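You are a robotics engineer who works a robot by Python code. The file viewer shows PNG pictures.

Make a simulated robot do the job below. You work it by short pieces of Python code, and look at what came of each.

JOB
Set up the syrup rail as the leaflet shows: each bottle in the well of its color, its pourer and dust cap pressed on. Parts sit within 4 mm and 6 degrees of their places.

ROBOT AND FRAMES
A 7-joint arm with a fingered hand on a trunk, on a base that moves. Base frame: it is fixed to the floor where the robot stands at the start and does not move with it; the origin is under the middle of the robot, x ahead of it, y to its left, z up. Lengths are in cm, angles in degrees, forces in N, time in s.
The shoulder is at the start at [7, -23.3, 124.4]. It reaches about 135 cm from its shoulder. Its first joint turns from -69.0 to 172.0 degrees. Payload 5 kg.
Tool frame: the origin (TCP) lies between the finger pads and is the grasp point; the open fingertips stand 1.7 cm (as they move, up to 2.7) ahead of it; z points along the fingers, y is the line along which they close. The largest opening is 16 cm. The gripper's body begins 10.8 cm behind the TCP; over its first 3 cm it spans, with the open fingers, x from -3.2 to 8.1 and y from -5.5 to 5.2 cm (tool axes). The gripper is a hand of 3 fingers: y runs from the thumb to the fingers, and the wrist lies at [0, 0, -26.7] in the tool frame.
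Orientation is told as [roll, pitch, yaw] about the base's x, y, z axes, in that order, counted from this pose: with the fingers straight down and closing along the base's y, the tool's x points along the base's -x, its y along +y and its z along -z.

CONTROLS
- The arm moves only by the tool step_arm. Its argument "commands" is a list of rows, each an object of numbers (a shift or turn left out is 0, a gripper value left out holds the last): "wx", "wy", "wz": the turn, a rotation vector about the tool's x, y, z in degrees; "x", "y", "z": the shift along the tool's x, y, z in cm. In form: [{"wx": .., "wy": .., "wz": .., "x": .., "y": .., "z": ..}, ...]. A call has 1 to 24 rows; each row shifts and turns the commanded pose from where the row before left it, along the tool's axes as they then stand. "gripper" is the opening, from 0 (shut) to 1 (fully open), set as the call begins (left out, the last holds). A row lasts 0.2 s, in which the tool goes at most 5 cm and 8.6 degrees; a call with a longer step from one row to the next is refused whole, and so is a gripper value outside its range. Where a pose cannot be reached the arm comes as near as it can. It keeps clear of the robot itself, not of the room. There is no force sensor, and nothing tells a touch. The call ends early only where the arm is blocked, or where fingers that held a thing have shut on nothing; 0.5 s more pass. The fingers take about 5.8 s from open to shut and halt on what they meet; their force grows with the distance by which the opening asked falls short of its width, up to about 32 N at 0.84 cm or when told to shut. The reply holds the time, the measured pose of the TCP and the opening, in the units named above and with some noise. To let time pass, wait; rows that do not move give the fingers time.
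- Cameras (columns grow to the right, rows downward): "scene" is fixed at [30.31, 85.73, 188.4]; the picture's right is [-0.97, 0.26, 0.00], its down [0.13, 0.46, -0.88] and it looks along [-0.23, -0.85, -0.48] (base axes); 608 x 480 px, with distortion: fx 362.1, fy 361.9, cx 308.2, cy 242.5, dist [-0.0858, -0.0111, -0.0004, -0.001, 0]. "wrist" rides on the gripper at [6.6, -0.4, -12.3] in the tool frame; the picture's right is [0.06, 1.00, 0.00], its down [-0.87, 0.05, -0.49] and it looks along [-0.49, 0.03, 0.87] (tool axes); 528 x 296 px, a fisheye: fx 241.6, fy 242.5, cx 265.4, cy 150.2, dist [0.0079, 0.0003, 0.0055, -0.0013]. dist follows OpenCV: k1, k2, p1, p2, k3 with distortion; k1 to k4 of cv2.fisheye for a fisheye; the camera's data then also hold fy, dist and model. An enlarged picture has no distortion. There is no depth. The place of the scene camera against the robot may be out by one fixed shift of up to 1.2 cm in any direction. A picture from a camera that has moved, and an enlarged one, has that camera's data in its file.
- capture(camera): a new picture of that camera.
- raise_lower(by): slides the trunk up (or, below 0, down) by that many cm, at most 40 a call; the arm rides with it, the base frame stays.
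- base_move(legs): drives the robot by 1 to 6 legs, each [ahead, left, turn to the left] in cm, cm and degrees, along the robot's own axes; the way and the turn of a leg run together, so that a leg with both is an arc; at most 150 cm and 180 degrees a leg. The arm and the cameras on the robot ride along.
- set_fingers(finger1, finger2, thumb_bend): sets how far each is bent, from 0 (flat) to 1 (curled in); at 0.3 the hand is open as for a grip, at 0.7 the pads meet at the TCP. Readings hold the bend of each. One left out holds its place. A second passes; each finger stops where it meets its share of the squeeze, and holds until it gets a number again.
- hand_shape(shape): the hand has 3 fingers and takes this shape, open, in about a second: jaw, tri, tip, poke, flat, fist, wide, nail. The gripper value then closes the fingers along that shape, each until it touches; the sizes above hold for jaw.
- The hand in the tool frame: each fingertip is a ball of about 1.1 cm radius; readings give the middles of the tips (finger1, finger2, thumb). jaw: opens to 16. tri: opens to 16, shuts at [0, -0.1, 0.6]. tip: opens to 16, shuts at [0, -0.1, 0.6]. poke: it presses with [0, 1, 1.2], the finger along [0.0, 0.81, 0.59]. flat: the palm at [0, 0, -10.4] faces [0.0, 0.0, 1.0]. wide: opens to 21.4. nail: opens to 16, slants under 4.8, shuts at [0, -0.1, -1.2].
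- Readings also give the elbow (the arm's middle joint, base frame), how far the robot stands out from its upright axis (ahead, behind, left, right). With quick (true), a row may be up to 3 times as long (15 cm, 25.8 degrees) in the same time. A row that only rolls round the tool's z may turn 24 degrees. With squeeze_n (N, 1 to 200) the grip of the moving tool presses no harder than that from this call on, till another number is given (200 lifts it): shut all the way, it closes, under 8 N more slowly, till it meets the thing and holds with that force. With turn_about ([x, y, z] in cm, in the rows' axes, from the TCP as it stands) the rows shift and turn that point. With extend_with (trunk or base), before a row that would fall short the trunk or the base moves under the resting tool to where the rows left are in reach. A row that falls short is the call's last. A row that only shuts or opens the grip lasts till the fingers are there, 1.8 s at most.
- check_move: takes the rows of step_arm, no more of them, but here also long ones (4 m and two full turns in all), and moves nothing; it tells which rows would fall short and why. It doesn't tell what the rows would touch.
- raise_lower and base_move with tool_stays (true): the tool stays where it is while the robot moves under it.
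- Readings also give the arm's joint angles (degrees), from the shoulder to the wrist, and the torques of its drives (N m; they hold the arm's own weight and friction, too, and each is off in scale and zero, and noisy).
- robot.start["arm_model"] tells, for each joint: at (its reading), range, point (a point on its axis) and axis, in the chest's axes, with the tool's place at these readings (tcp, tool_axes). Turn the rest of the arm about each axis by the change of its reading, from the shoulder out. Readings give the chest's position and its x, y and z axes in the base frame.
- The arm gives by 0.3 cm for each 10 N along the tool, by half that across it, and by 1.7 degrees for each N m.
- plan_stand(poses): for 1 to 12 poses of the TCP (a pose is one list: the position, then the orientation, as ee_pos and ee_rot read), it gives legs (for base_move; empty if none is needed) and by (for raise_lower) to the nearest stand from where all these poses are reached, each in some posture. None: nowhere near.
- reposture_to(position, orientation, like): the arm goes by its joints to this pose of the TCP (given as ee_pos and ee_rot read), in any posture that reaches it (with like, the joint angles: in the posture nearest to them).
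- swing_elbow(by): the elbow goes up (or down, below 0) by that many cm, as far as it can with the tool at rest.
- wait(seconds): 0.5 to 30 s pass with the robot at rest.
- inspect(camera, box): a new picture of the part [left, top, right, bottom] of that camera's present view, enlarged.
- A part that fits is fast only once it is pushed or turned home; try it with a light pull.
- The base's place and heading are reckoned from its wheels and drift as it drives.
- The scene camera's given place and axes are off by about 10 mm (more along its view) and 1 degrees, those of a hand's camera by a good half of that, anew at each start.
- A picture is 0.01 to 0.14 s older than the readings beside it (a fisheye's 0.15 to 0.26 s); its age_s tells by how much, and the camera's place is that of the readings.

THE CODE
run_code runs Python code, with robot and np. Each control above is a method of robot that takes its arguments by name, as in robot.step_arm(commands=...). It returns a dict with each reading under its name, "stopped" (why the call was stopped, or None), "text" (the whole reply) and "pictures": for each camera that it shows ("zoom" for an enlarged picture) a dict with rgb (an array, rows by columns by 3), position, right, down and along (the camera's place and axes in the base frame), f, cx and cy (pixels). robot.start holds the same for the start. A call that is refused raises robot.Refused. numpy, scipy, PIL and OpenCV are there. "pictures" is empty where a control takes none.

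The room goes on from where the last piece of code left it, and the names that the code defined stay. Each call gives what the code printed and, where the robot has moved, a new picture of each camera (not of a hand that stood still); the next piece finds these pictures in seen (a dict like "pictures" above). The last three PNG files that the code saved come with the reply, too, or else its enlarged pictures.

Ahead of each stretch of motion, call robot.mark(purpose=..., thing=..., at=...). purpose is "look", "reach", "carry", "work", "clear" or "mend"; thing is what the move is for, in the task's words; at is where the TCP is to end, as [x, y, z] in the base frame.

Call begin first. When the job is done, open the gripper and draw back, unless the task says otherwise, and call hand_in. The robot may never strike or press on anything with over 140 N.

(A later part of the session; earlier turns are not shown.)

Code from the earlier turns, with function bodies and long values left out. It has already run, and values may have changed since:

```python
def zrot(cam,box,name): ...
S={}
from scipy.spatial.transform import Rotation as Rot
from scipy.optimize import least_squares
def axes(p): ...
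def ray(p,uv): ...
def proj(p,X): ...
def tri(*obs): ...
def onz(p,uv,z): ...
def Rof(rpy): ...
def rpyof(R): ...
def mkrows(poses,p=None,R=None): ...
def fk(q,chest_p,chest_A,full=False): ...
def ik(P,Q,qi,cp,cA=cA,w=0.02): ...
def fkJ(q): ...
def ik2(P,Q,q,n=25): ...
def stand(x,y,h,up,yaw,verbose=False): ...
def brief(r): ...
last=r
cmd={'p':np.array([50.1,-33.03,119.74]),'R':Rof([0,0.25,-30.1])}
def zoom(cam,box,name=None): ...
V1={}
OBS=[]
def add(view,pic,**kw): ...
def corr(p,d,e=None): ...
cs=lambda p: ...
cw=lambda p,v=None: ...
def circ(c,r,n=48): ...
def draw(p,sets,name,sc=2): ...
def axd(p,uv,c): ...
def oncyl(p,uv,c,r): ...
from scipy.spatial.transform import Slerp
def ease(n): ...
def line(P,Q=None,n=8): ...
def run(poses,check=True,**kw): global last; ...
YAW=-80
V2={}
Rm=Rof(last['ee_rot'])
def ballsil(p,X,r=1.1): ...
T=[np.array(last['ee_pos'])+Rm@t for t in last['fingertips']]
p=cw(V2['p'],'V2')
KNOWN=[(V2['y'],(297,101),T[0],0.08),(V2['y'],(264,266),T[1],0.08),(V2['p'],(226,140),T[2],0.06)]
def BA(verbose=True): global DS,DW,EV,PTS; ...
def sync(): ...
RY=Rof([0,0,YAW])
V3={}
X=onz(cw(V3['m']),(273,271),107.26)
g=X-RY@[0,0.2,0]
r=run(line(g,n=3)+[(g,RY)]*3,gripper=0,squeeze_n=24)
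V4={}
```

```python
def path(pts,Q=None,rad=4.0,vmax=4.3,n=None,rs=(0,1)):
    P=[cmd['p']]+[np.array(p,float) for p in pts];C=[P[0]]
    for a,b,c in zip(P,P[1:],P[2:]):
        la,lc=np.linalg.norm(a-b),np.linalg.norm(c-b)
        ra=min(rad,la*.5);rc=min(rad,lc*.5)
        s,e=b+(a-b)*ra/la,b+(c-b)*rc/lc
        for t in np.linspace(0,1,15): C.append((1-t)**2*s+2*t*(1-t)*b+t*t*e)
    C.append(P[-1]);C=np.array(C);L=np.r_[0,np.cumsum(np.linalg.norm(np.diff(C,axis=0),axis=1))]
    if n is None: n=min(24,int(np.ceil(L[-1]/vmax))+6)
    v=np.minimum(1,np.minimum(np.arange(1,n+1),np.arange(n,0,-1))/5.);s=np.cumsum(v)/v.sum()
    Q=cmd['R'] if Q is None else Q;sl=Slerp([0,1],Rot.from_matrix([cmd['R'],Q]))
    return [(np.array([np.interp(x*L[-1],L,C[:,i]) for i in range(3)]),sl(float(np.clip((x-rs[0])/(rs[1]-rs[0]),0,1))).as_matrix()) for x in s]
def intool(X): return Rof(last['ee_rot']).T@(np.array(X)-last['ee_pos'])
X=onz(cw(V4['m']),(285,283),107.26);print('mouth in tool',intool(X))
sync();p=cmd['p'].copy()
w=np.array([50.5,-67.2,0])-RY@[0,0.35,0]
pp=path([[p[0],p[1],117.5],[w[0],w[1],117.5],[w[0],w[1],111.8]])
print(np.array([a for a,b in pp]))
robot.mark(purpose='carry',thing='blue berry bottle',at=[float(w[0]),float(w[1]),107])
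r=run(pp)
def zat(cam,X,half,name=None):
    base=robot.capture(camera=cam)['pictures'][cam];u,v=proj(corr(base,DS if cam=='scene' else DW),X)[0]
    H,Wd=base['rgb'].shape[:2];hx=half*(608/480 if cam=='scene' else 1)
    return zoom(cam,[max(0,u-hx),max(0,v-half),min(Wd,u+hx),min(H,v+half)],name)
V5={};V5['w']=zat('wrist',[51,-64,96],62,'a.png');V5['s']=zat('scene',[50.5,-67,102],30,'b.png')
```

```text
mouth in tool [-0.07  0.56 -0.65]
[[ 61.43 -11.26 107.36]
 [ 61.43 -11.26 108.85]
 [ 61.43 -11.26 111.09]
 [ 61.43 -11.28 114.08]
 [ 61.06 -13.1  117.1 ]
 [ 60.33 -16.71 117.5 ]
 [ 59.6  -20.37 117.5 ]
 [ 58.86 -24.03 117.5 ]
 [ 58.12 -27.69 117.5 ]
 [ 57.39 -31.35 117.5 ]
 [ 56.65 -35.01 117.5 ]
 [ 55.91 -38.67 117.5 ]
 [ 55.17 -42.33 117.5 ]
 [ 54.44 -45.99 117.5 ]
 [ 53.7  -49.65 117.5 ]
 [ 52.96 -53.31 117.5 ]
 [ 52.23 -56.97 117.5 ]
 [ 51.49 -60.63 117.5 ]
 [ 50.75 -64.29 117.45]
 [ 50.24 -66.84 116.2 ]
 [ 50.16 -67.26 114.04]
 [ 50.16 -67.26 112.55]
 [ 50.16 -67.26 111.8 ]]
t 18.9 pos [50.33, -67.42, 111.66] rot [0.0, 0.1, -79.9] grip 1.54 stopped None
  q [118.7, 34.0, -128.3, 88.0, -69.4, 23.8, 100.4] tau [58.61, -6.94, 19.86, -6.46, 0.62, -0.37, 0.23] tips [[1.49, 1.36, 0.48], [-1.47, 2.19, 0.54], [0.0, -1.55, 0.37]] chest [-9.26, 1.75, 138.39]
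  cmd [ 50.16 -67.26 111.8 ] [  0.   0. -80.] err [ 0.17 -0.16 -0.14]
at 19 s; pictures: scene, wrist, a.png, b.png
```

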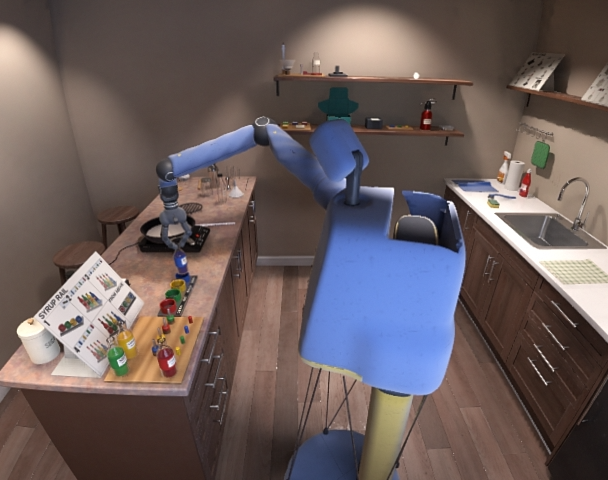

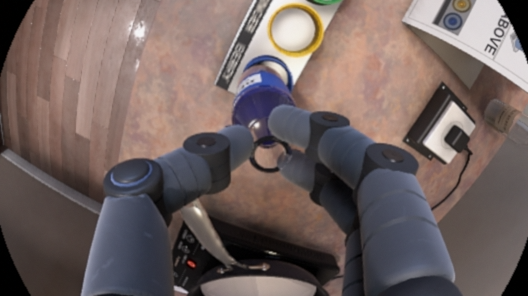

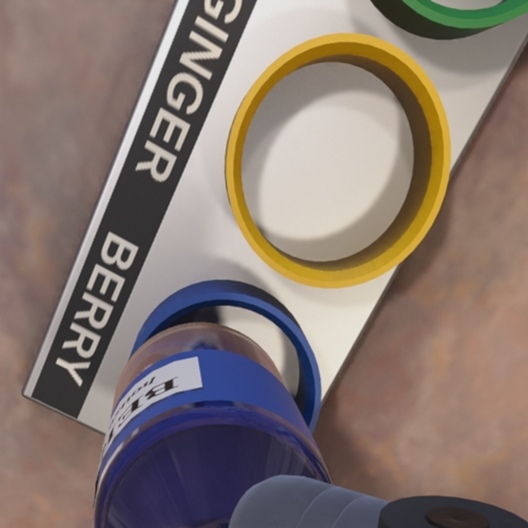

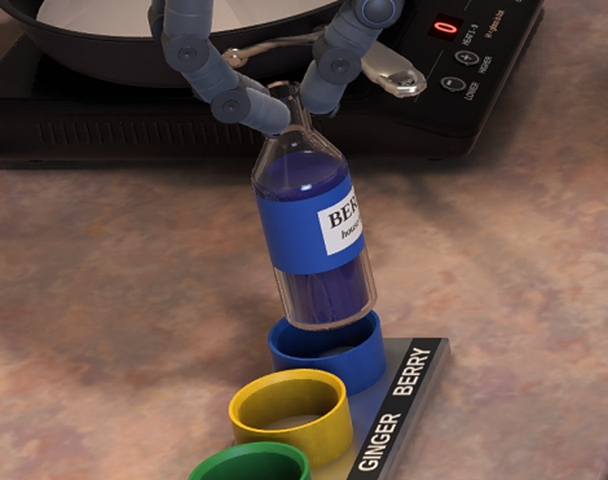

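```python
from scipy.ndimage import map_coordinates, gaussian_filter
from scipy.optimize import minimize
def samp(im,uv): return np.stack([map_coordinates(im[...,k],[uv[:,1],uv[:,0]],order=1,cval=np.nan) for k in range(3)],1)
def fitc(p,c,r,arc=(0,360),span=0.4,fitr=False,dpx=1.3,R=np.eye(3)):
    im=gaussian_filter(p['rgb'].astype(float),(0.9,0.9,0));c=np.array(c,float)
    a=np.radians(np.linspace(*arc,120));U=np.c_[np.cos(a),np.sin(a),0*a]@R.T
    def sc(x):
        rr=r+(x[2] if fitr else 0);C=c+R@[x[0],x[1],0];uv=proj(p,C+rr*U)
        t=np.gradient(uv,axis=0);n=np.c_[t[:,1],-t[:,0]];n/=np.linalg.norm(n,axis=1)[:,None]
        g=np.linalg.norm(samp(im,uv+dpx*n)-samp(im,uv-dpx*n),axis=1)
        return -np.mean(np.sqrt(np.nan_to_num(g)))
    G=np.linspace(-span,span,21);b=min((sc([x,y,0]),x,y) for x in G for y in G)
    x0=np.array([b[1],b[2],0.]);s=minimize(sc,x0,method='Nelder-Mead',options=dict(initial_simplex=np.r_[[x0],x0+0.02*np.eye(3)],xatol=1e-3,fatol=1e-3))
    return c+R@[s.x[0],s.x[1],0],r+(s.x[2] if fitr else 0),-s.fun
p=cw(V5['w']);c,rr,s=fitc(p,onz(p,(338.5,166),95.37),3.33,fitr=True);print(c,rr,s)
cb,_,s=fitc(p,c+[-1.72,-7.15,0],rr,arc=(0,160));print(cb,s)
draw(p,[circ(c,rr),circ(cb,rr),circ(c,2.85)],'a.png')
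RW=rr
new=[]
for o in OBS:
    if o[1].startswith('well'):
        q=cs(o[2]) if o[0]=='S' else cw(o[2],o[0])
        c2,r2,s=fitc(q,onz(q,o[3],95.37),RW,span=.5,fitr=True);uv=proj(q,c2)[0];print(o[0],o[1],c2,round(r2,2),round(s,1),uv-o[3])
        new.append((o[0],o[1],o[2],tuple(uv)))
    else: new.append(o)
V5['m']=zoom('wrist',[210,50,330,180],'b.png')
V5['g']=zoom('wrist',[275,0,375,25],'c.png')
```

```text
[ 52.53 -60.37  95.37] 3.239881360692619 8.930017202729404
[ 50.54 -67.23  95.37] 8.028846105978449
S well red [ 55.9  -45.79  95.37] 3.25 7.7 [-1.71 -1.07]
W0 well red [ 55.92 -45.98  95.37] 3.23 6.8 [-0.87  3.2 ]
S well green [ 54.15 -52.94  95.37] 3.24 7.7 [-1.11  0.61]
W0 well green [ 54.13 -53.06  95.37] 3.24 6.1 [2.1  3.29]
V1 well green [ 54.05 -52.97  95.37] 3.23 6.3 [-1.45  2.18]
V1 well red [ 55.82 -45.85  95.37] 3.23 7.0 [-1.43  2.94]
S well yellow [ 52.38 -60.09  95.37] 3.26 10.9 [-1.71 -1.18]
S well blue [ 50.61 -67.2   95.37] 3.25 8.3 [-1.45  0.08]
V2 well red [ 55.8  -45.84  95.37] 3.25 5.8 [-1.09  1.56]
V2 well green [ 54.02 -52.96  95.37] 3.24 5.3 [-0.5   2.94]
V2 well yellow [ 52.23 -60.13  95.37] 3.27 8.8 [-0.83  3.  ]
V2 well blue [ 50.46 -67.21  95.37] 3.25 7.8 [-0.49  2.26]
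at 19 s; pictures: a.png, b.png, c.png
```

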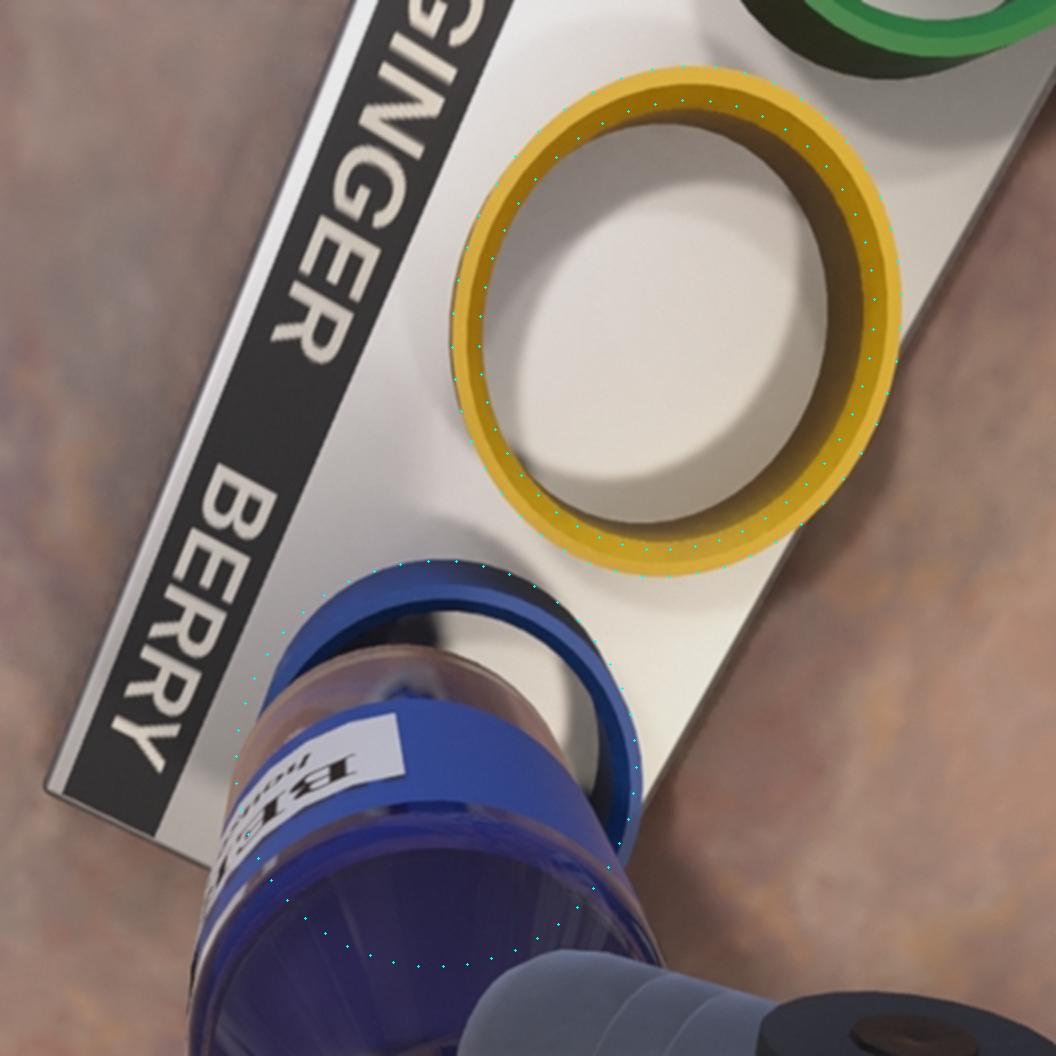

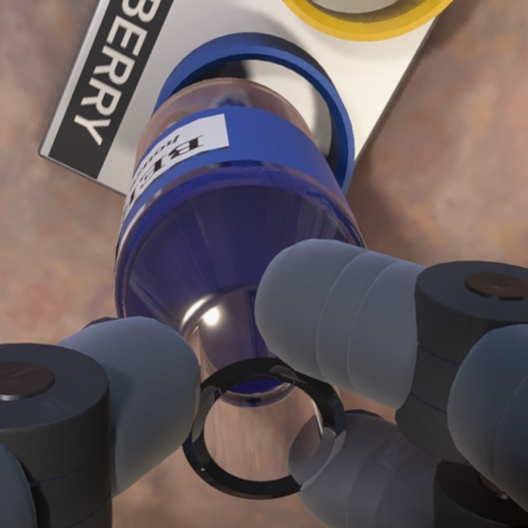

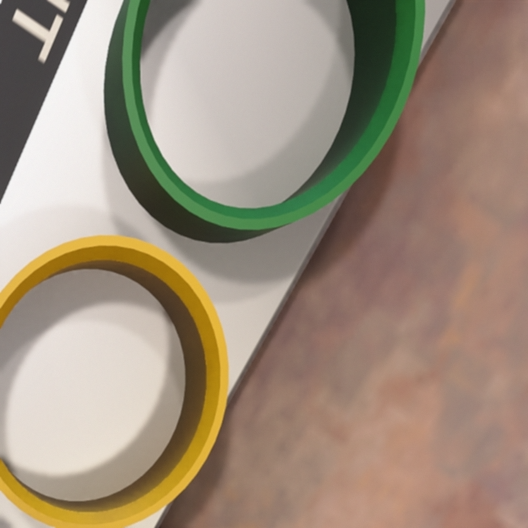

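```python
OBS[:]=new
add('V5',V5['w'],well_yellow=tuple(proj(p,c)[0]))
q=cw(V5['g']);c2,r2,s=fitc(q,c+[1.76,7.14,0],RW,span=.1,fitr=True);print(c2,r2)
add('V5',V5['g'],well_green=tuple(proj(q,c2)[0]))
BA()
m=PTS['mouth blue'];ps0=cs(S['bot'])
for n in ('green','blue','red'):
    m=PTS['mouth '+n]
    print(n,fitc(ps0,m,1.25,span=.1,fitr=True),m)
    for z in (92.2,92.5,92.8): print('   ',fitc(ps0,[m[0],m[1],z],2.6,arc=(20,190),span=.4,fitr=True))
m=PTS['mouth blue'];RB=2.72
print([oncyl(ps0,uv,m,RB) for uv in [(303,285),(317,333),(275,353),(260,276)]],[oncyl(cw(V2['m'],'V2'),uv,m,RB) for uv in [(274,97),(274,71)]])
print([axd(ps0,uv,m) for uv in ((237,290),(364,265),(262,375),(386,345))])
```

```text
[ 54.32 -53.21  95.37] 3.241049297292413
cost 35.602899014925356 n 68
DS [-0.28 -0.57  0.16  0.6  -0.05 -0.66] [0.4  0.36 0.35 0.12 0.12 0.17]
DW [ 0.18 -0.18 -0.23 -0.19  0.1   0.6 ] [0.05 0.05 0.13 0.11 0.11 0.09]
V1 [ 0.02 -0.02  0.01 -0.02 -0.01 -0.04]
V2 [-0.07  0.07 -0.06  0.13 -0.   -0.02]
V3 [ 0.04 -0.04  0.06 -0.15 -0.03  0.02]
V5 [-0.01  0.   -0.   -0.    0.02  0.  ]
W0 [ 0.02  0.3  -0.06 -0.02  0.04  0.21]
board c1 [ 41.51 -37.27  92.  ] [0.11 0.14 0.19]
board c2 [49.48 -4.51 91.99] [0.11 0.12 0.19]
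board c3 [ 75.48 -10.73  91.99] [0.15 0.15 0.19]
cap blue [ 47.94 -29.29  94.94] [0.07 0.07 0.13]
cap green [ 49.3  -23.67  94.94] [0.07 0.07 0.13]
cap red [ 46.57 -34.91  94.94] [0.07 0.08 0.13]
cap yellow [ 50.69 -18.02  94.94] [0.07 0.07 0.13]
mouth blue [ 61.56 -11.4  107.12] [0.06 0.07 0.13]
mouth green [ 69.85 -13.42 107.12] [0.07 0.09 0.13]
mouth red [ 53.27  -9.38 107.12] [0.07 0.08 0.13]
mouth yellow [ 67.96 -21.2  107.12] [0.07 0.09 0.13]
tip blue [ 58.49 -19.94  99.12] [0.06 0.07 0.13]
tip green [ 54.42 -36.83  99.05] [0.06 0.08 0.13]
tip red [ 55.74 -31.2   99.1 ] [0.06 0.07 0.13]
tip yellow [ 57.13 -25.56  99.1 ] [0.06 0.07 0.13]
well blue [ 50.73 -67.41  95.17] [0.1  0.18 0.15]
well green [ 54.22 -53.15  95.17] [0.07 0.09 0.15]
well red [ 55.96 -45.99  95.17] [0.08 0.09 0.15]
well yellow [ 52.46 -60.34  95.16] [0.08 0.1  0.15]
green (array([ 69.89, -13.45, 107.12]), np.float64(1.2835831519242613), np.float64(10.53947722852655)) [ 69.85 -13.42 107.12]
    (array([ 69.73, -13.3 ,  92.2 ]), np.float64(2.564533393881989), np.float64(6.491946869158698))
    (array([ 69.69, -13.08,  92.5 ]), np.float64(2.6475998983525533), np.float64(6.556615595042692))
    (array([ 69.91, -13.45,  92.8 ]), np.float64(2.5995190056176223), np.float64(5.277261045875638))
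blue (array([ 61.61, -11.46, 107.12]), np.float64(1.289799283148429), np.float64(11.47468382366018)) [ 61.56 -11.4  107.12]
    (array([ 61.53, -11.4 ,  92.2 ]), np.float64(2.641945759676861), np.float64(6.710527292316822))
    (array([ 61.43, -11.1 ,  92.5 ]), np.float64(2.63374717953574), np.float64(6.7105595101061635))
    (array([ 61.4 , -10.85,  92.8 ]), np.float64(2.6875420344957024), np.float64(6.733349834179891))
red (array([ 53.33,  -9.48, 107.12]), np.float64(1.2888843055767387), np.float64(10.844461101375256)) [ 53.27  -9.38 107.12]
    (array([53.23, -9.35, 92.2 ]), np.float64(2.609780746770554), np.float64(6.073648873432419))
    (array([53.23, -9.17, 92.5 ]), np.float64(2.6906624588976897), np.float64(6.258991385039786))
    (array([53.16, -8.88, 92.8 ]), np.float64(2.6830855225813184), np.float64(6.259007641119992))
[(106.3, 100.34), (106.2, 97.26), (61.9, 96.29), (71.2, 101.3)] [(105.9, 100.19), (106.2, 96.99)]
[(2.71, 99.13), (2.61, 97.77), (2.77, 93.59), (2.61, 92.42)]
at 19 s; pictures: none, as the robot has not moved
```

```python
def bmodel(x):
    R=Rot.from_rotvec([x[3],x[4],0],degrees=True).as_matrix();a=np.radians(x[5]);m=x[:3]
    L=lambda h:m+R@[RB*np.cos(a),RB*np.sin(a),-h]
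    return R,dict(m=m,l1=L(6.85),l2=L(9.93),b=m+R@[0,0,-15.0])
def edgesc(p,im,C,R,r,arc,dpx=1.3):
    a=np.radians(np.linspace(*arc,80));uv=proj(p,C+r*np.c_[np.cos(a),np.sin(a),0*a]@R.T)
    t=np.gradient(uv,axis=0);n=np.c_[t[:,1],-t[:,0]];n/=np.linalg.norm(n,axis=1)[:,None]
    return np.mean(np.sqrt(np.nan_to_num(np.linalg.norm(samp(im,uv+dpx*n)-samp(im,uv-dpx*n),axis=1))))
def fitb(obs,edges=(),show=()):
    def f(x):
        R,M=bmodel(x);r=[]
        for p,k,uv in obs:
            o,d=ray(p,uv);r+=list(np.cross(M[k]-o,d)/(0.08 if p['position'][2]>170 else 0.04))
        for p,h,rad,uv in edges:
            o,d=ray(p,uv);C=x[:3]+R@[0,0,-h];n=R[:,2];X=o+d*((C-o)@n)/(d@n);r.append((np.linalg.norm(X-C)-rad)/0.08)
        return r
    s=least_squares(f,np.r_[np.array(last['ee_pos'])+[0,0,.6],0,0,106]);x=s.x;R,M=bmodel(x)
    print('mouth',x[:3],'in tool',intool(x[:3]),'tilt',x[3:5],'label',round(x[5],1),'bottom',M['b'],'rms',np.sqrt(np.mean(s.fun**2)).round(2))
    for p,name in show:
        draw(p,[x[:3]+circ([0,0,-h],r)@R.T for h,r in ((0,1.29),(14.9,2.63),(10.85,2.72))]+[np.array([M['l1'],M['l2']])]+[circ(PTS['well '+n],RW) for n in ('blue','yellow','green','red')],name)
    return x,M
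pw,pS=cw(V5['m'],'V5'),cs(V5['s'])
x,M=fitb([(pw,'m',(266,429)),(pw,'l1',(229,146)),(pw,'l2',(225,114)),(pS,'m',(283,90)),(pS,'l1',(317,212)),(pS,'l2',(326,255))],
 [(pS,14.9,2.63,(325,331)),(pS,14.9,2.63,(296,325)),(pS,14.9,2.63,(365,317)),(pw,14.9,2.63,(228,78)),(pw,14.9,2.63,(175,94)),(pw,14.9,2.63,(284,99))],[(pw,'a.png'),(pS,'b.png')])
```

```text
mouth [ 50.76 -67.75 111.55] in tool [-0.4   0.37  0.11] tilt [-0.08  2.87] label 107.2 bottom [ 50.01 -67.77  96.56] rms 0.73
at 19 s; pictures: a.png, b.png
```

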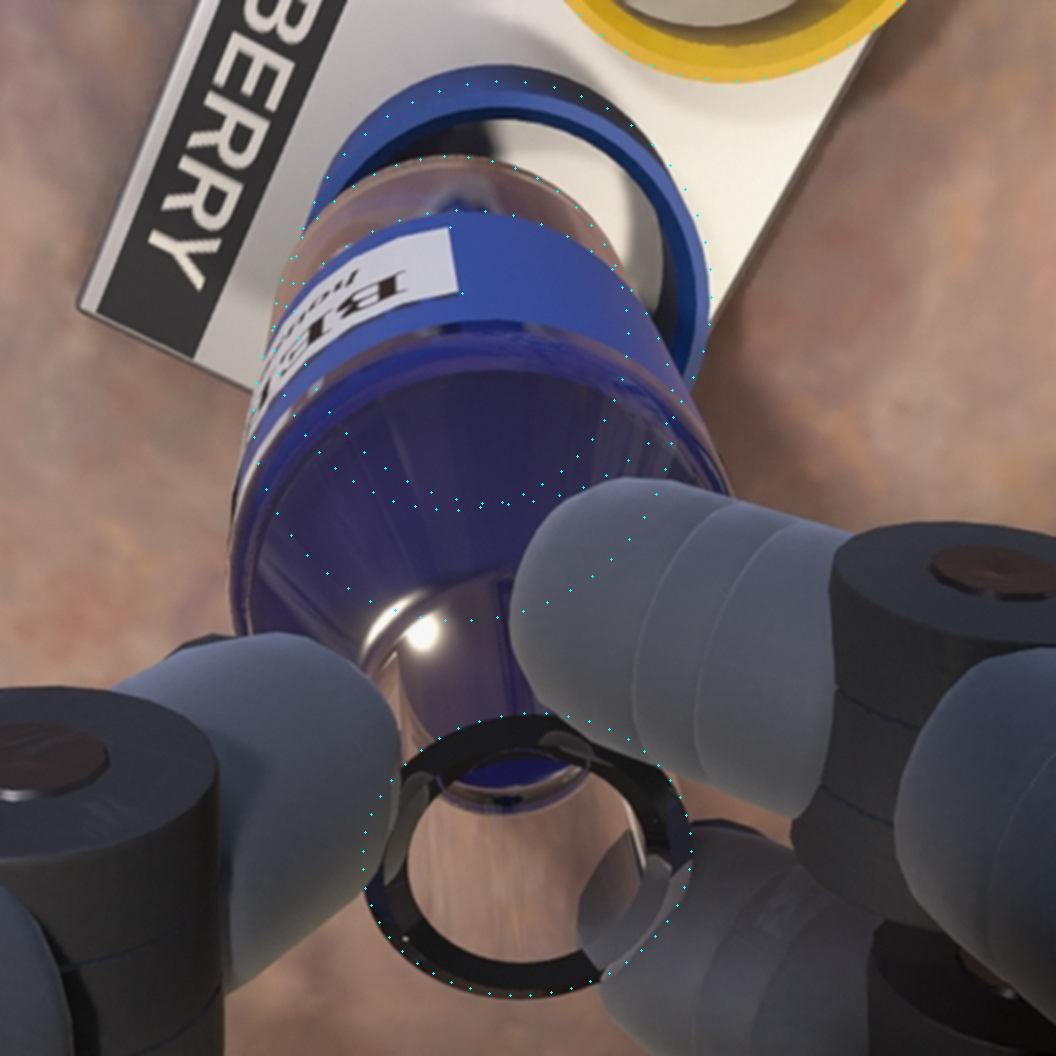

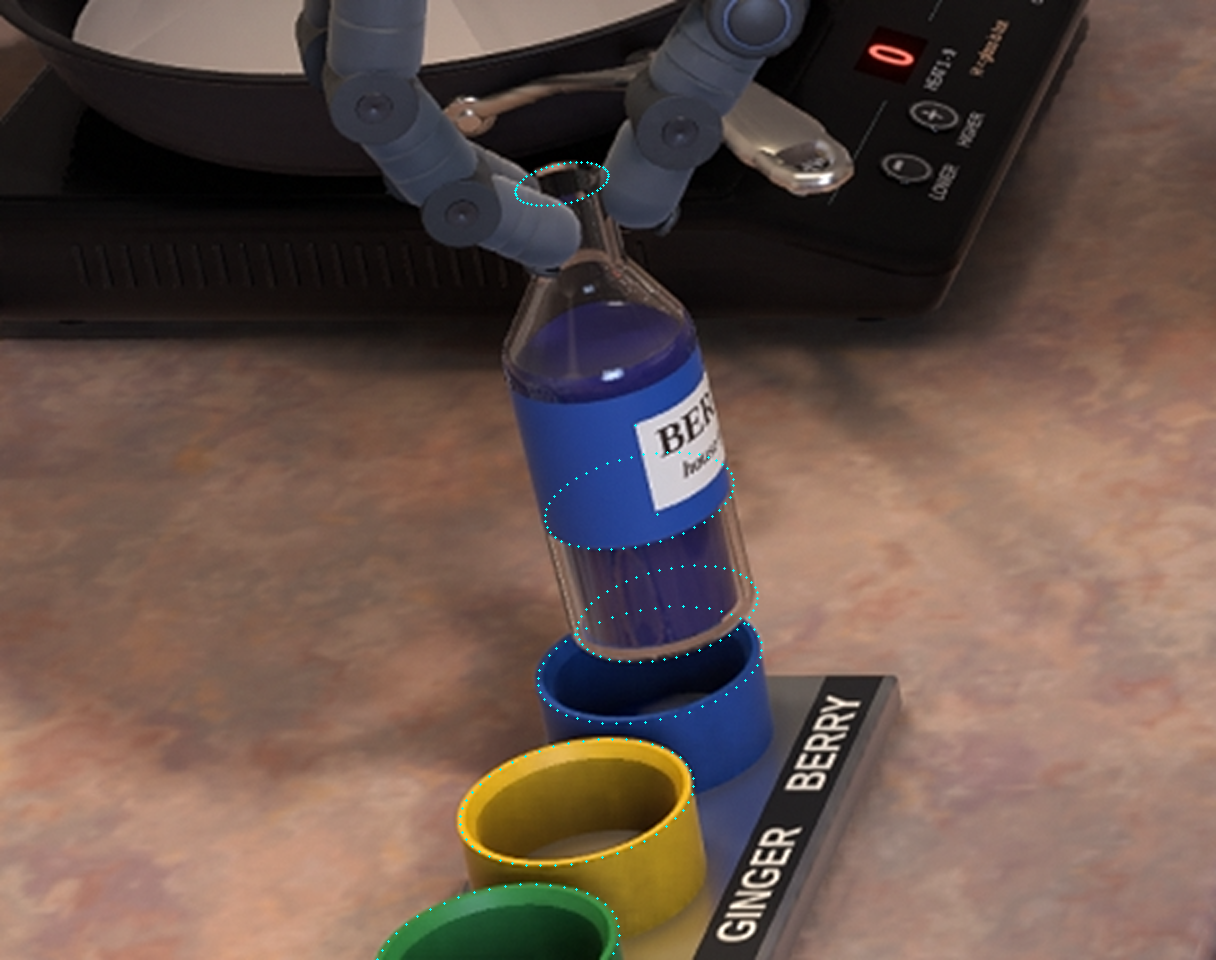

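```python
print(tri((cw(V5['w'],'V5'),(79,418)),(cs(S['rail']),(429,111))),tri((cw(V1['wells'],'V1'),(457,150)),(cs(S['rail']),(289,414))))
def level_pose(Rpart,pt,target,dyaw=0):
    # hand pose that makes the part upright and puts its point pt on target
    D=Rot.from_euler('z',dyaw,degrees=True).as_matrix()@Rpart.T
    return np.array(target)-D@(np.array(pt)-last['ee_pos']),D@cmd['R']
sync()
WB=np.array([50.75,-67.5,95.5])
P,Q=level_pose(bmodel(x)[0],M['b'],WB);print(P,rpyof(Q))
r=run(line(P,Q,4))
V6={};V6['m']=zoom('wrist',[210,50,330,180],'a.png');V6['s']=zat('scene',[50.5,-67,102],30,'b.png')
```

```text
(array([ 46.07, -70.21,  92.09]), array([0.09, 0.09])) (array([ 52.9 , -41.45,  92.15]), array([0.03, 0.03]))
[ 50.31 -67.17 110.59] [  2.84  -0.42 -80.01]
t 20.2 pos [50.2, -67.18, 110.58] rot [3.2, -0.3, -79.8] grip 1.43 stopped None
  q [118.0, 36.3, -127.3, 90.6, -66.8, 20.8, 102.0] tau [58.91, -7.6, 22.64, -4.33, 1.36, -0.05, 0.36] tips [[1.49, 1.36, 0.48], [-1.59, 2.16, 0.6], [0.05, -1.7, 0.4]] chest [-9.27, 1.76, 138.39]
  cmd [ 50.31 -67.17 110.59] [  2.84  -0.42 -80.01] err [-0.11 -0.01 -0.01]
at 20 s; pictures: scene, wrist, a.png, b.png
```

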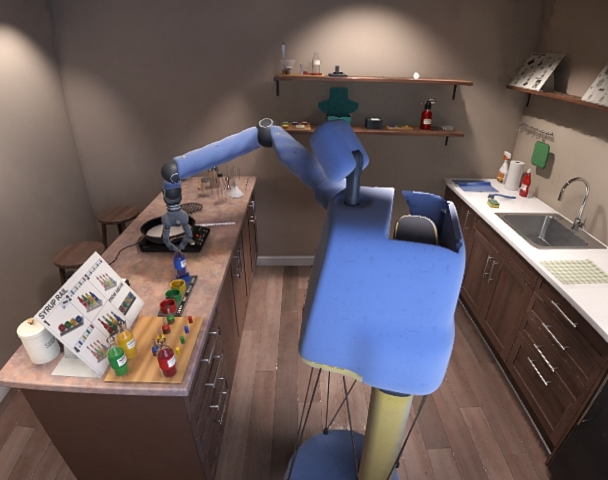

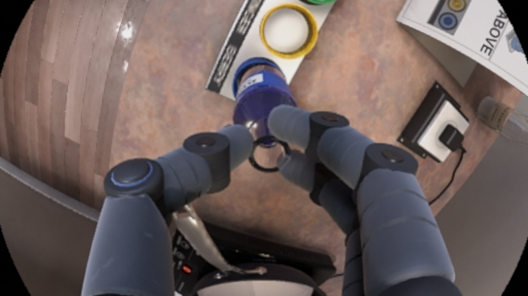

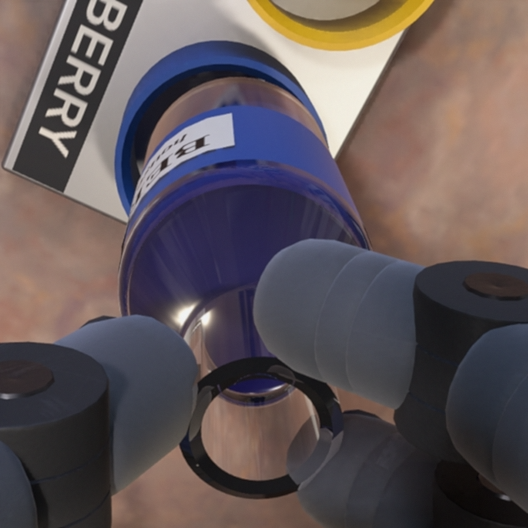

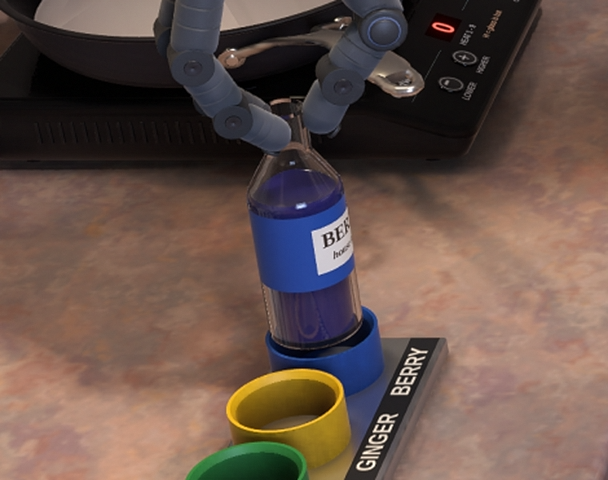

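```python
pw,pS=cw(V6['m']),cs(V6['s'])
x,M=fitb([(pw,'m',(262,427)),(pw,'l1',(235,145)),(pw,'l2',(232,114)),(pS,'m',(286,106)),(pS,'l1',(311,231)),(pS,'l2',(319,275))],
 [(pS,14.9,2.63,(312,350)),(pS,14.9,2.63,(282,344)),(pS,14.9,2.63,(352,335)),(pw,14.9,2.63,(238,77)),(pw,14.9,2.63,(183,94)),(pw,14.9,2.63,(296,99))],[(pw,'a.png'),(pS,'b.png')])
print(fitc(pS,PTS['well yellow'],RW,span=.4),fitc(cs(V5['s']),PTS['well yellow'],RW,span=.4))
```

```text
mouth [ 50.76 -67.46 110.54] in tool [-0.38  0.5   0.07] tilt [ 0.   -1.27] label 106.6 bottom [ 51.09 -67.46  95.54] rms 1.36
(array([ 52.53, -60.38,  95.16]), np.float64(3.239881360692619), np.float64(10.887869338727787)) (array([ 52.52, -60.38,  95.16]), np.float64(3.239881360692619), np.float64(10.845756387163453))
at 20 s; pictures: a.png, b.png
```

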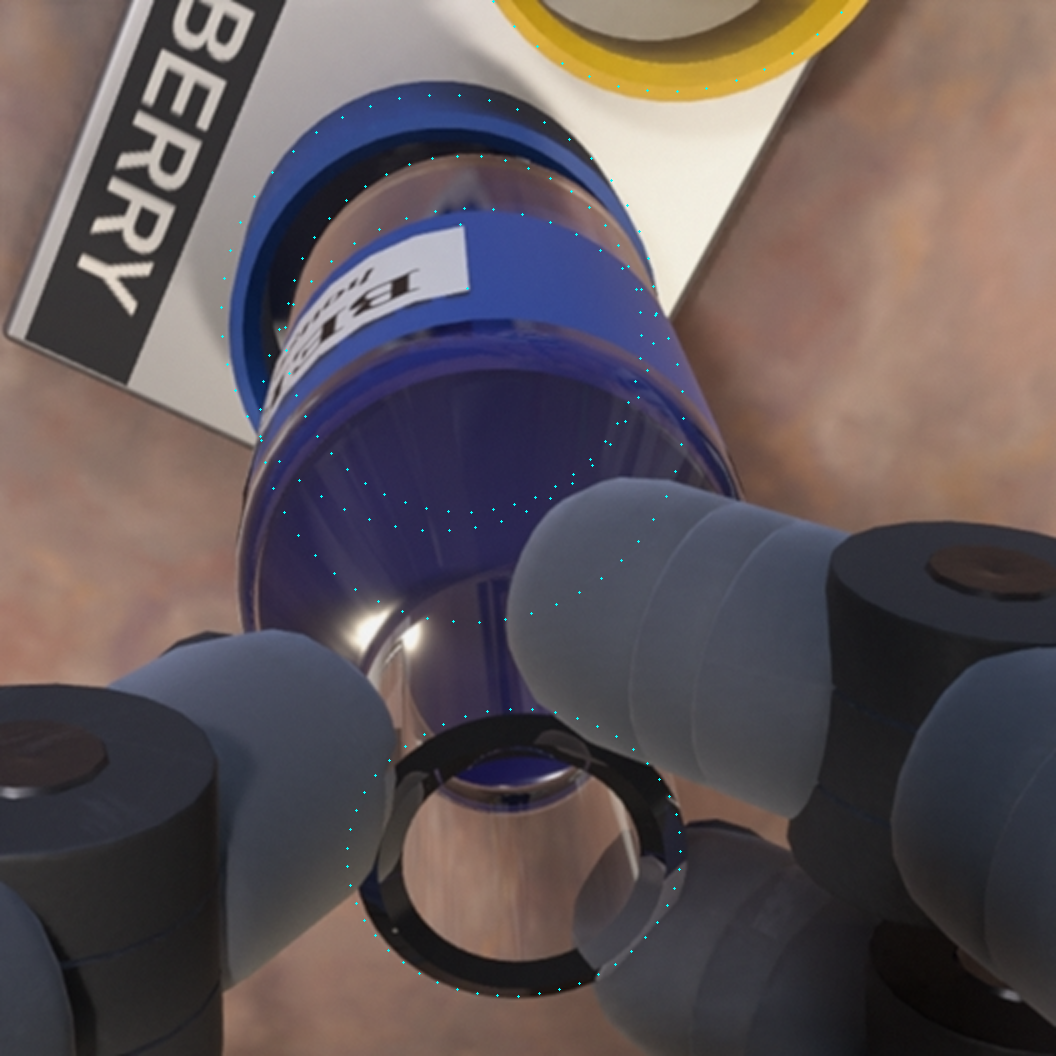

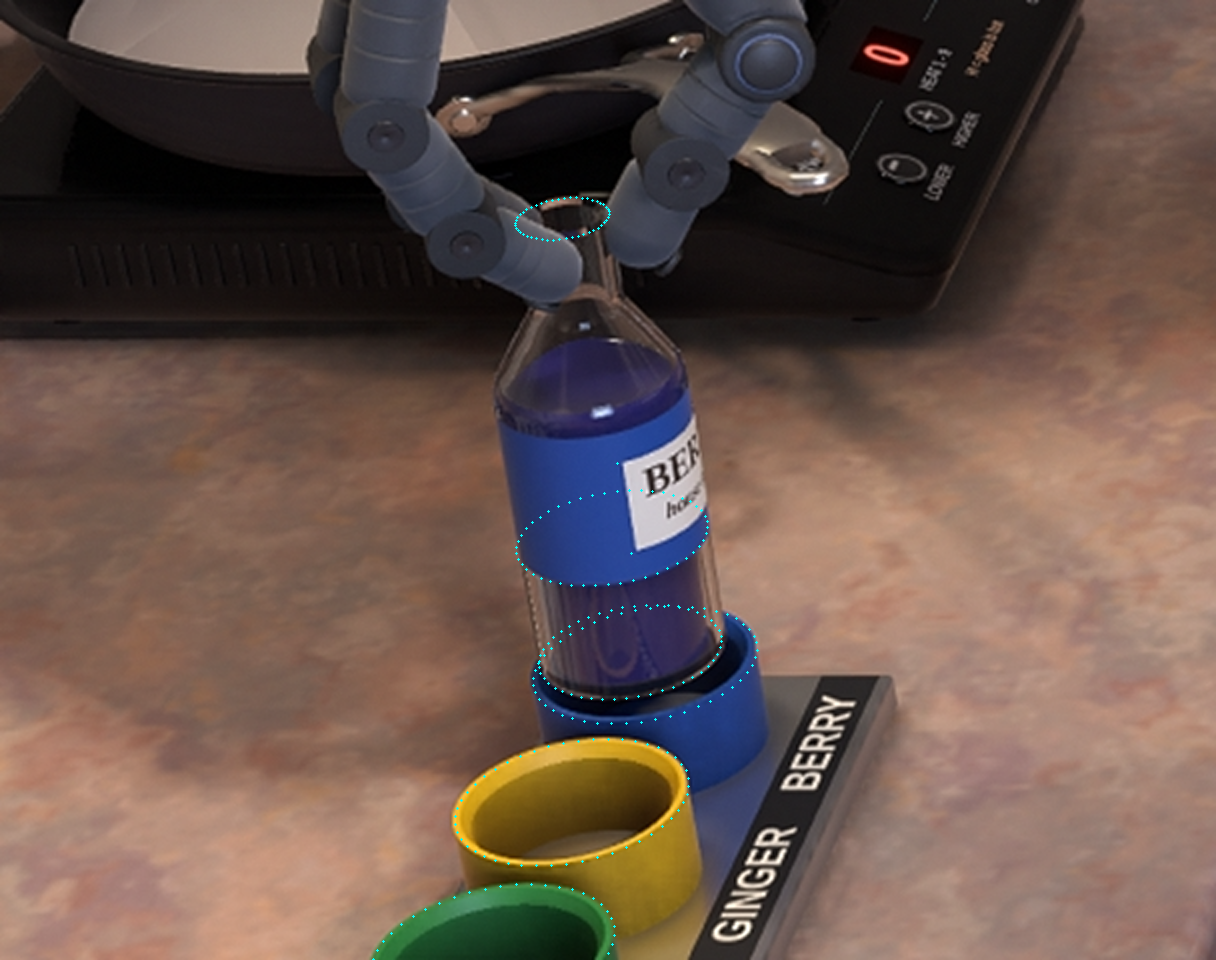

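```python
sync();Q=Rot.from_euler('y',1.05,degrees=True).as_matrix()@cmd['R']
p=cmd['p'].copy()
pp=[(p+[0,0,-0.05],Q),(p+[0,0,-0.2],Q)]+[(p+[0,0,-0.2-3.3*s],Q) for s in ease(6)]
r=run(pp)
V7={};V7['m']=zoom('wrist',[210,50,330,180],'a.png');V7['s']=zat('scene',[50.5,-67,102],30,'b.png')
```

```text
t 22.3 pos [50.31, -67.25, 107.21] rot [2.1, -0.1, -79.9] grip 1.4 stopped None
  q [114.0, 36.6, -124.5, 89.4, -68.3, 18.3, 101.0] tau [58.35, -6.22, 20.35, -4.69, 0.89, 0.23, 0.14] tips [[1.49, 1.36, 0.48], [-1.59, 2.16, 0.6], [-0.01, -1.55, 0.4]] chest [-9.28, 1.75, 138.35]
  cmd [ 50.2  -67.18 107.08] [  1.81  -0.24 -80.  ] err [ 0.11 -0.07  0.13]
at 22 s; pictures: scene, wrist, a.png, b.png
```

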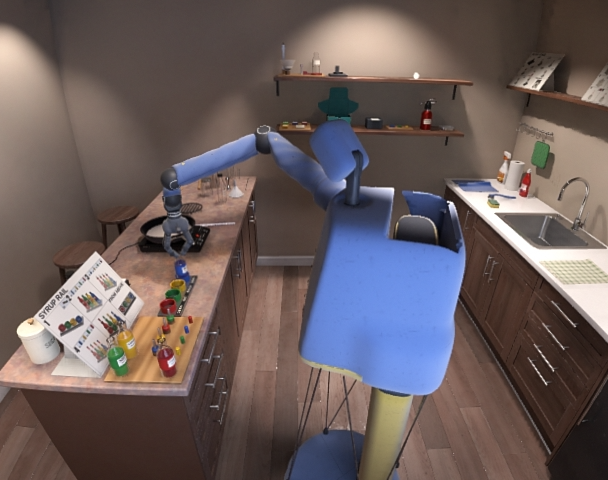

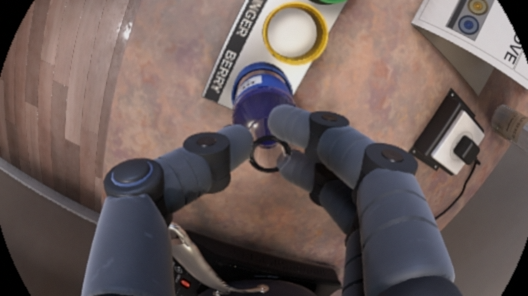

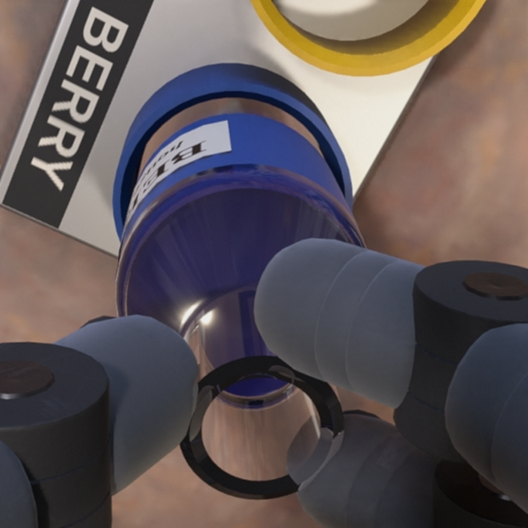

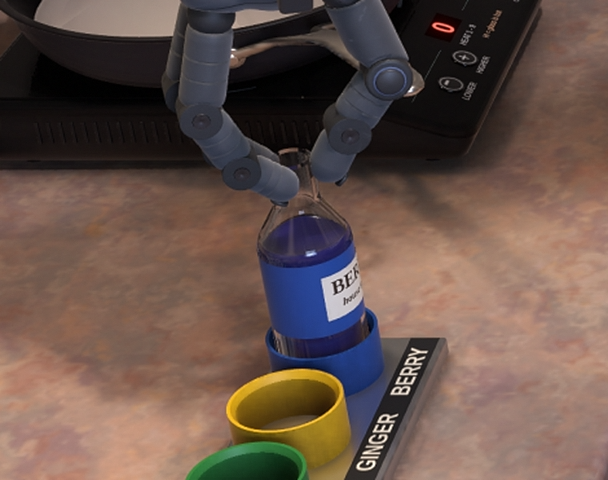

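```python
def hold(n,**kw): return run([(cmd['p'],cmd['R'])]*n,check=False,**kw)
L3=lambda v:[round(float(a),2) for a in v]
robot.mark(purpose='clear',thing='blue berry bottle',at=[50.3,-67.2,112])
hold(1,gripper=0.25)
sync();p=cmd['p'].copy()
m=PTS['mouth yellow'];g=m-RY@[0,0.45,0]
robot.mark(purpose='reach',thing='yellow ginger bottle',at=L3([g[0],g[1],106.3]))
r=run(path([[p[0],p[1],114],[g[0],g[1],114],[g[0],g[1],109.5]],RY,rs=(0.1,0.8)))
V8={};V8['m']=zat('wrist',m,50,'a.png');V8['s']=zat('scene',[50.5,-67,102],30,'b.png')
print(fitc(cw(V8['m']),m,1.29,fitr=True,span=.3),m)
print(fitc(cs(V8['s']),[50.73,-67.41,107.15],1.29,span=.3))
```

```text
t 23.6 pos [50.24, -67.18, 107.0] rot [2.1, -0.1, -79.9] grip 4.06 stopped None
  q [113.9, 36.7, -124.5, 89.4, -68.2, 18.3, 100.9] tau [56.17, -6.82, 21.56, -5.4, 0.8, 0.27, 0.5] tips [[1.52, 2.96, 0.58], [-1.47, 3.23, 0.66], [0.0, -3.08, 0.54]] chest [-9.3, 1.79, 138.35]
  cmd [ 50.2  -67.18 107.08] [  1.81  -0.24 -80.  ] err [ 0.04  0.   -0.08]
t 28.6 pos [67.56, -21.13, 109.62] rot [0.4, -0.1, -80.1] grip 4.04 stopped None
  q [111.7, -0.1, -113.7, 83.2, -68.6, 23.5, 133.6] tau [59.26, 6.73, 18.95, -7.4, 1.03, -0.08, 0.26] tips [[1.52, 2.96, 0.58], [-1.46, 3.06, 0.53], [0.0, -3.08, 0.54]] chest [-9.15, 2.09, 138.38]
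  cmd [ 67.51 -21.28 109.5 ] [  0.   0. -80.] err [0.05 0.15 0.12]
(array([ 67.99, -21.26, 107.12]), np.float64(1.284401690921187), np.float64(8.670173308015398)) [ 67.96 -21.2  107.12]
(array([ 50.9 , -67.7 , 107.15]), 1.29, np.float64(6.8867743568835165))
at 29 s; pictures: scene, wrist, a.png, b.png
```

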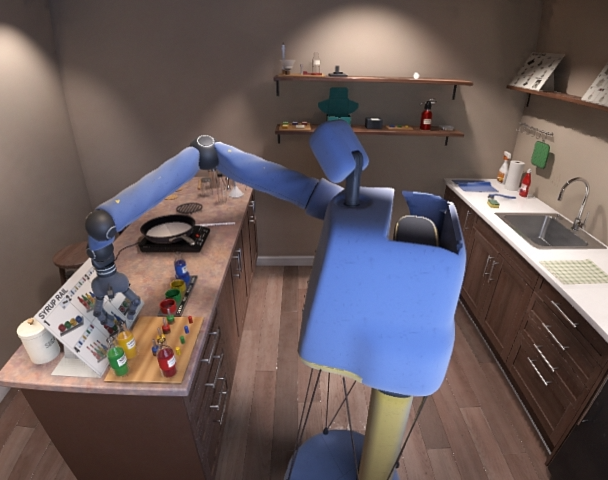

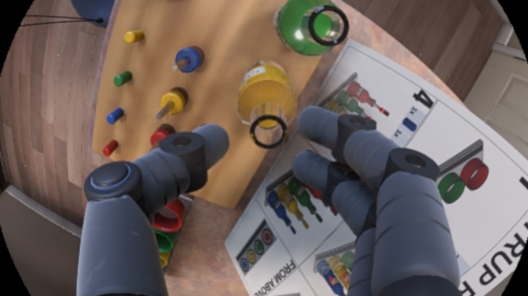

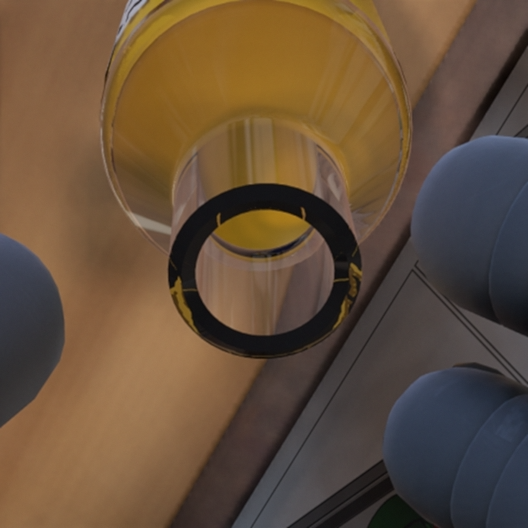

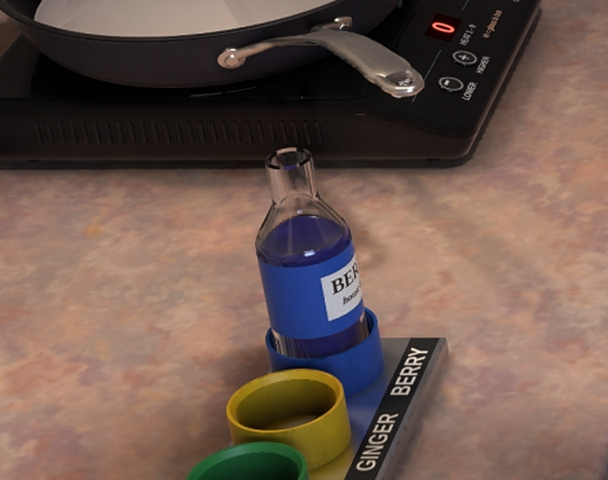

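```python
V8['g']=zat('wrist',PTS['mouth green'],40);print(fitc(cw(V8['g']),PTS['mouth green'],1.29,fitr=True,span=.2),PTS['mouth green'])
V8['p']=zoom('wrist',[145,35,225,125],'c.png');V8['c']=zoom('wrist',[90,20,160,165])
g=np.array([67.99,-21.26,106.3])-RY@[0,0.45,0]
sync();run(line(g,n=4));hold(1,gripper=0,squeeze_n=24)
V9={};V9['m']=zoom('wrist',[210,50,330,180],'a.png');V9['s']=zat('scene',[68,-21.2,102],36,'b.png')
```

```text
(array([ 69.85, -13.56, 107.12]), np.float64(1.2814780547099658), np.float64(9.593089974967684)) [ 69.85 -13.42 107.12]
t 29.8 pos [67.48, -21.5, 106.27] rot [0.4, -0.1, -80.1] grip 4.04 stopped None
  q [109.3, 0.0, -114.4, 83.3, -67.7, 21.2, 133.6] tau [59.01, 6.97, 19.84, -4.69, 0.88, 0.02, 0.09] tips [[1.52, 2.96, 0.58], [-1.46, 3.06, 0.53], [0.0, -3.08, 0.54]] chest [-9.14, 2.07, 138.38]
  cmd [ 67.55 -21.34 106.3 ] [  0.   0. -80.] err [-0.07 -0.16 -0.03]
t 31.6 pos [67.52, -21.47, 106.24] rot [0.5, -0.1, -80.1] grip 1.53 stopped None
  q [109.3, 0.0, -114.3, 83.3, -67.7, 21.2, 133.7] tau [59.36, 5.89, 18.43, -3.66, 0.83, 0.03, 0.45] tips [[1.5, 2.07, 0.64], [-1.57, 1.6, 0.58], [-0.03, -1.66, 0.43]] chest [-9.12, 2.07, 138.37]
  cmd [ 67.55 -21.34 106.3 ] [  0.   0. -80.] err [-0.03 -0.13 -0.06]
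at 32 s; pictures: scene, wrist, c.png, a.png, b.png
```

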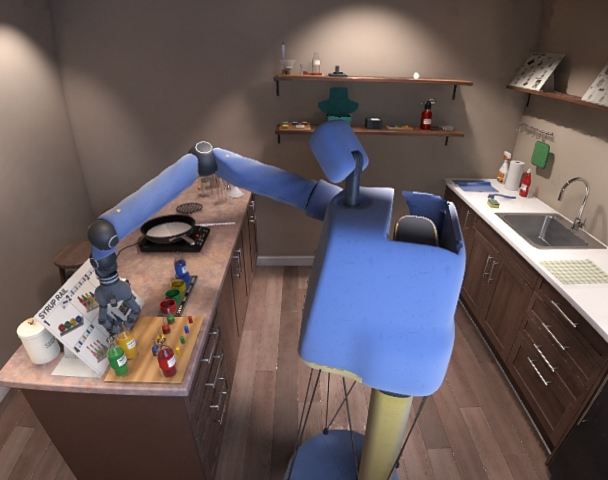

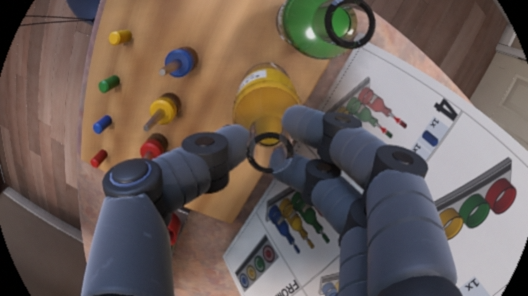

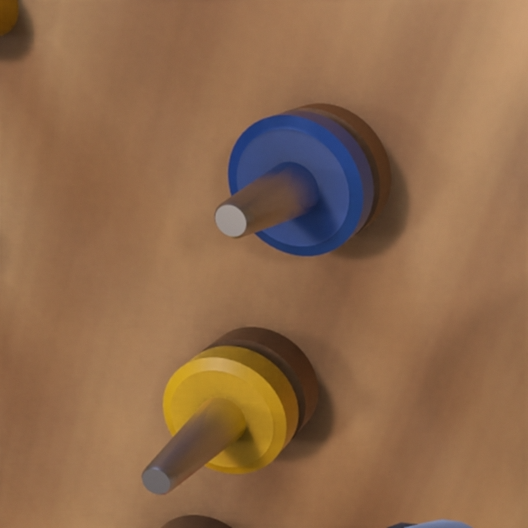

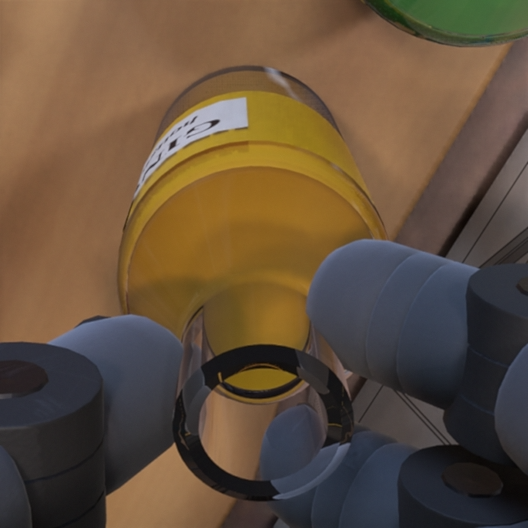

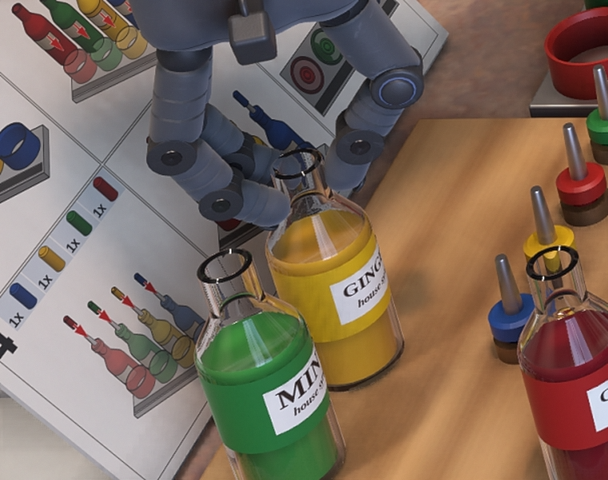

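```python
sync();p=cmd['p'].copy()
w=PTS['well yellow']-RY@[0.1,0.45,0]
robot.mark(purpose='carry',thing='yellow ginger bottle',at=L3([w[0],w[1],106.5]))
r=run(path([[p[0],p[1],114.5],[w[0],w[1],114.5],[w[0],w[1],110.8]],n=22))
def bpics(n):
    d={};d['m']=zoom('wrist',[210,50,330,180],'a.png');w=PTS['well '+n];d['s']=zat('scene',[w[0],w[1],102],30,'b.png');return d
V10=bpics('yellow')
```

```text
t 36.5 pos [52.04, -60.5, 110.69] rot [0.1, 0.1, -80.1] grip 1.51 stopped None
  q [117.9, 31.0, -126.2, 92.0, -68.2, 22.6, 108.0] tau [57.51, -5.72, 20.34, -5.78, 1.0, -0.02, 0.14] tips [[1.5, 2.07, 0.64], [-1.48, 1.45, 0.61], [-0.03, -1.66, 0.43]] chest [-9.24, 1.65, 138.2]
  cmd [ 52.04 -60.51 110.8 ] [  0.   0. -80.] err [ 0.    0.01 -0.11]
at 36 s; pictures: scene, wrist, a.png, b.png
```

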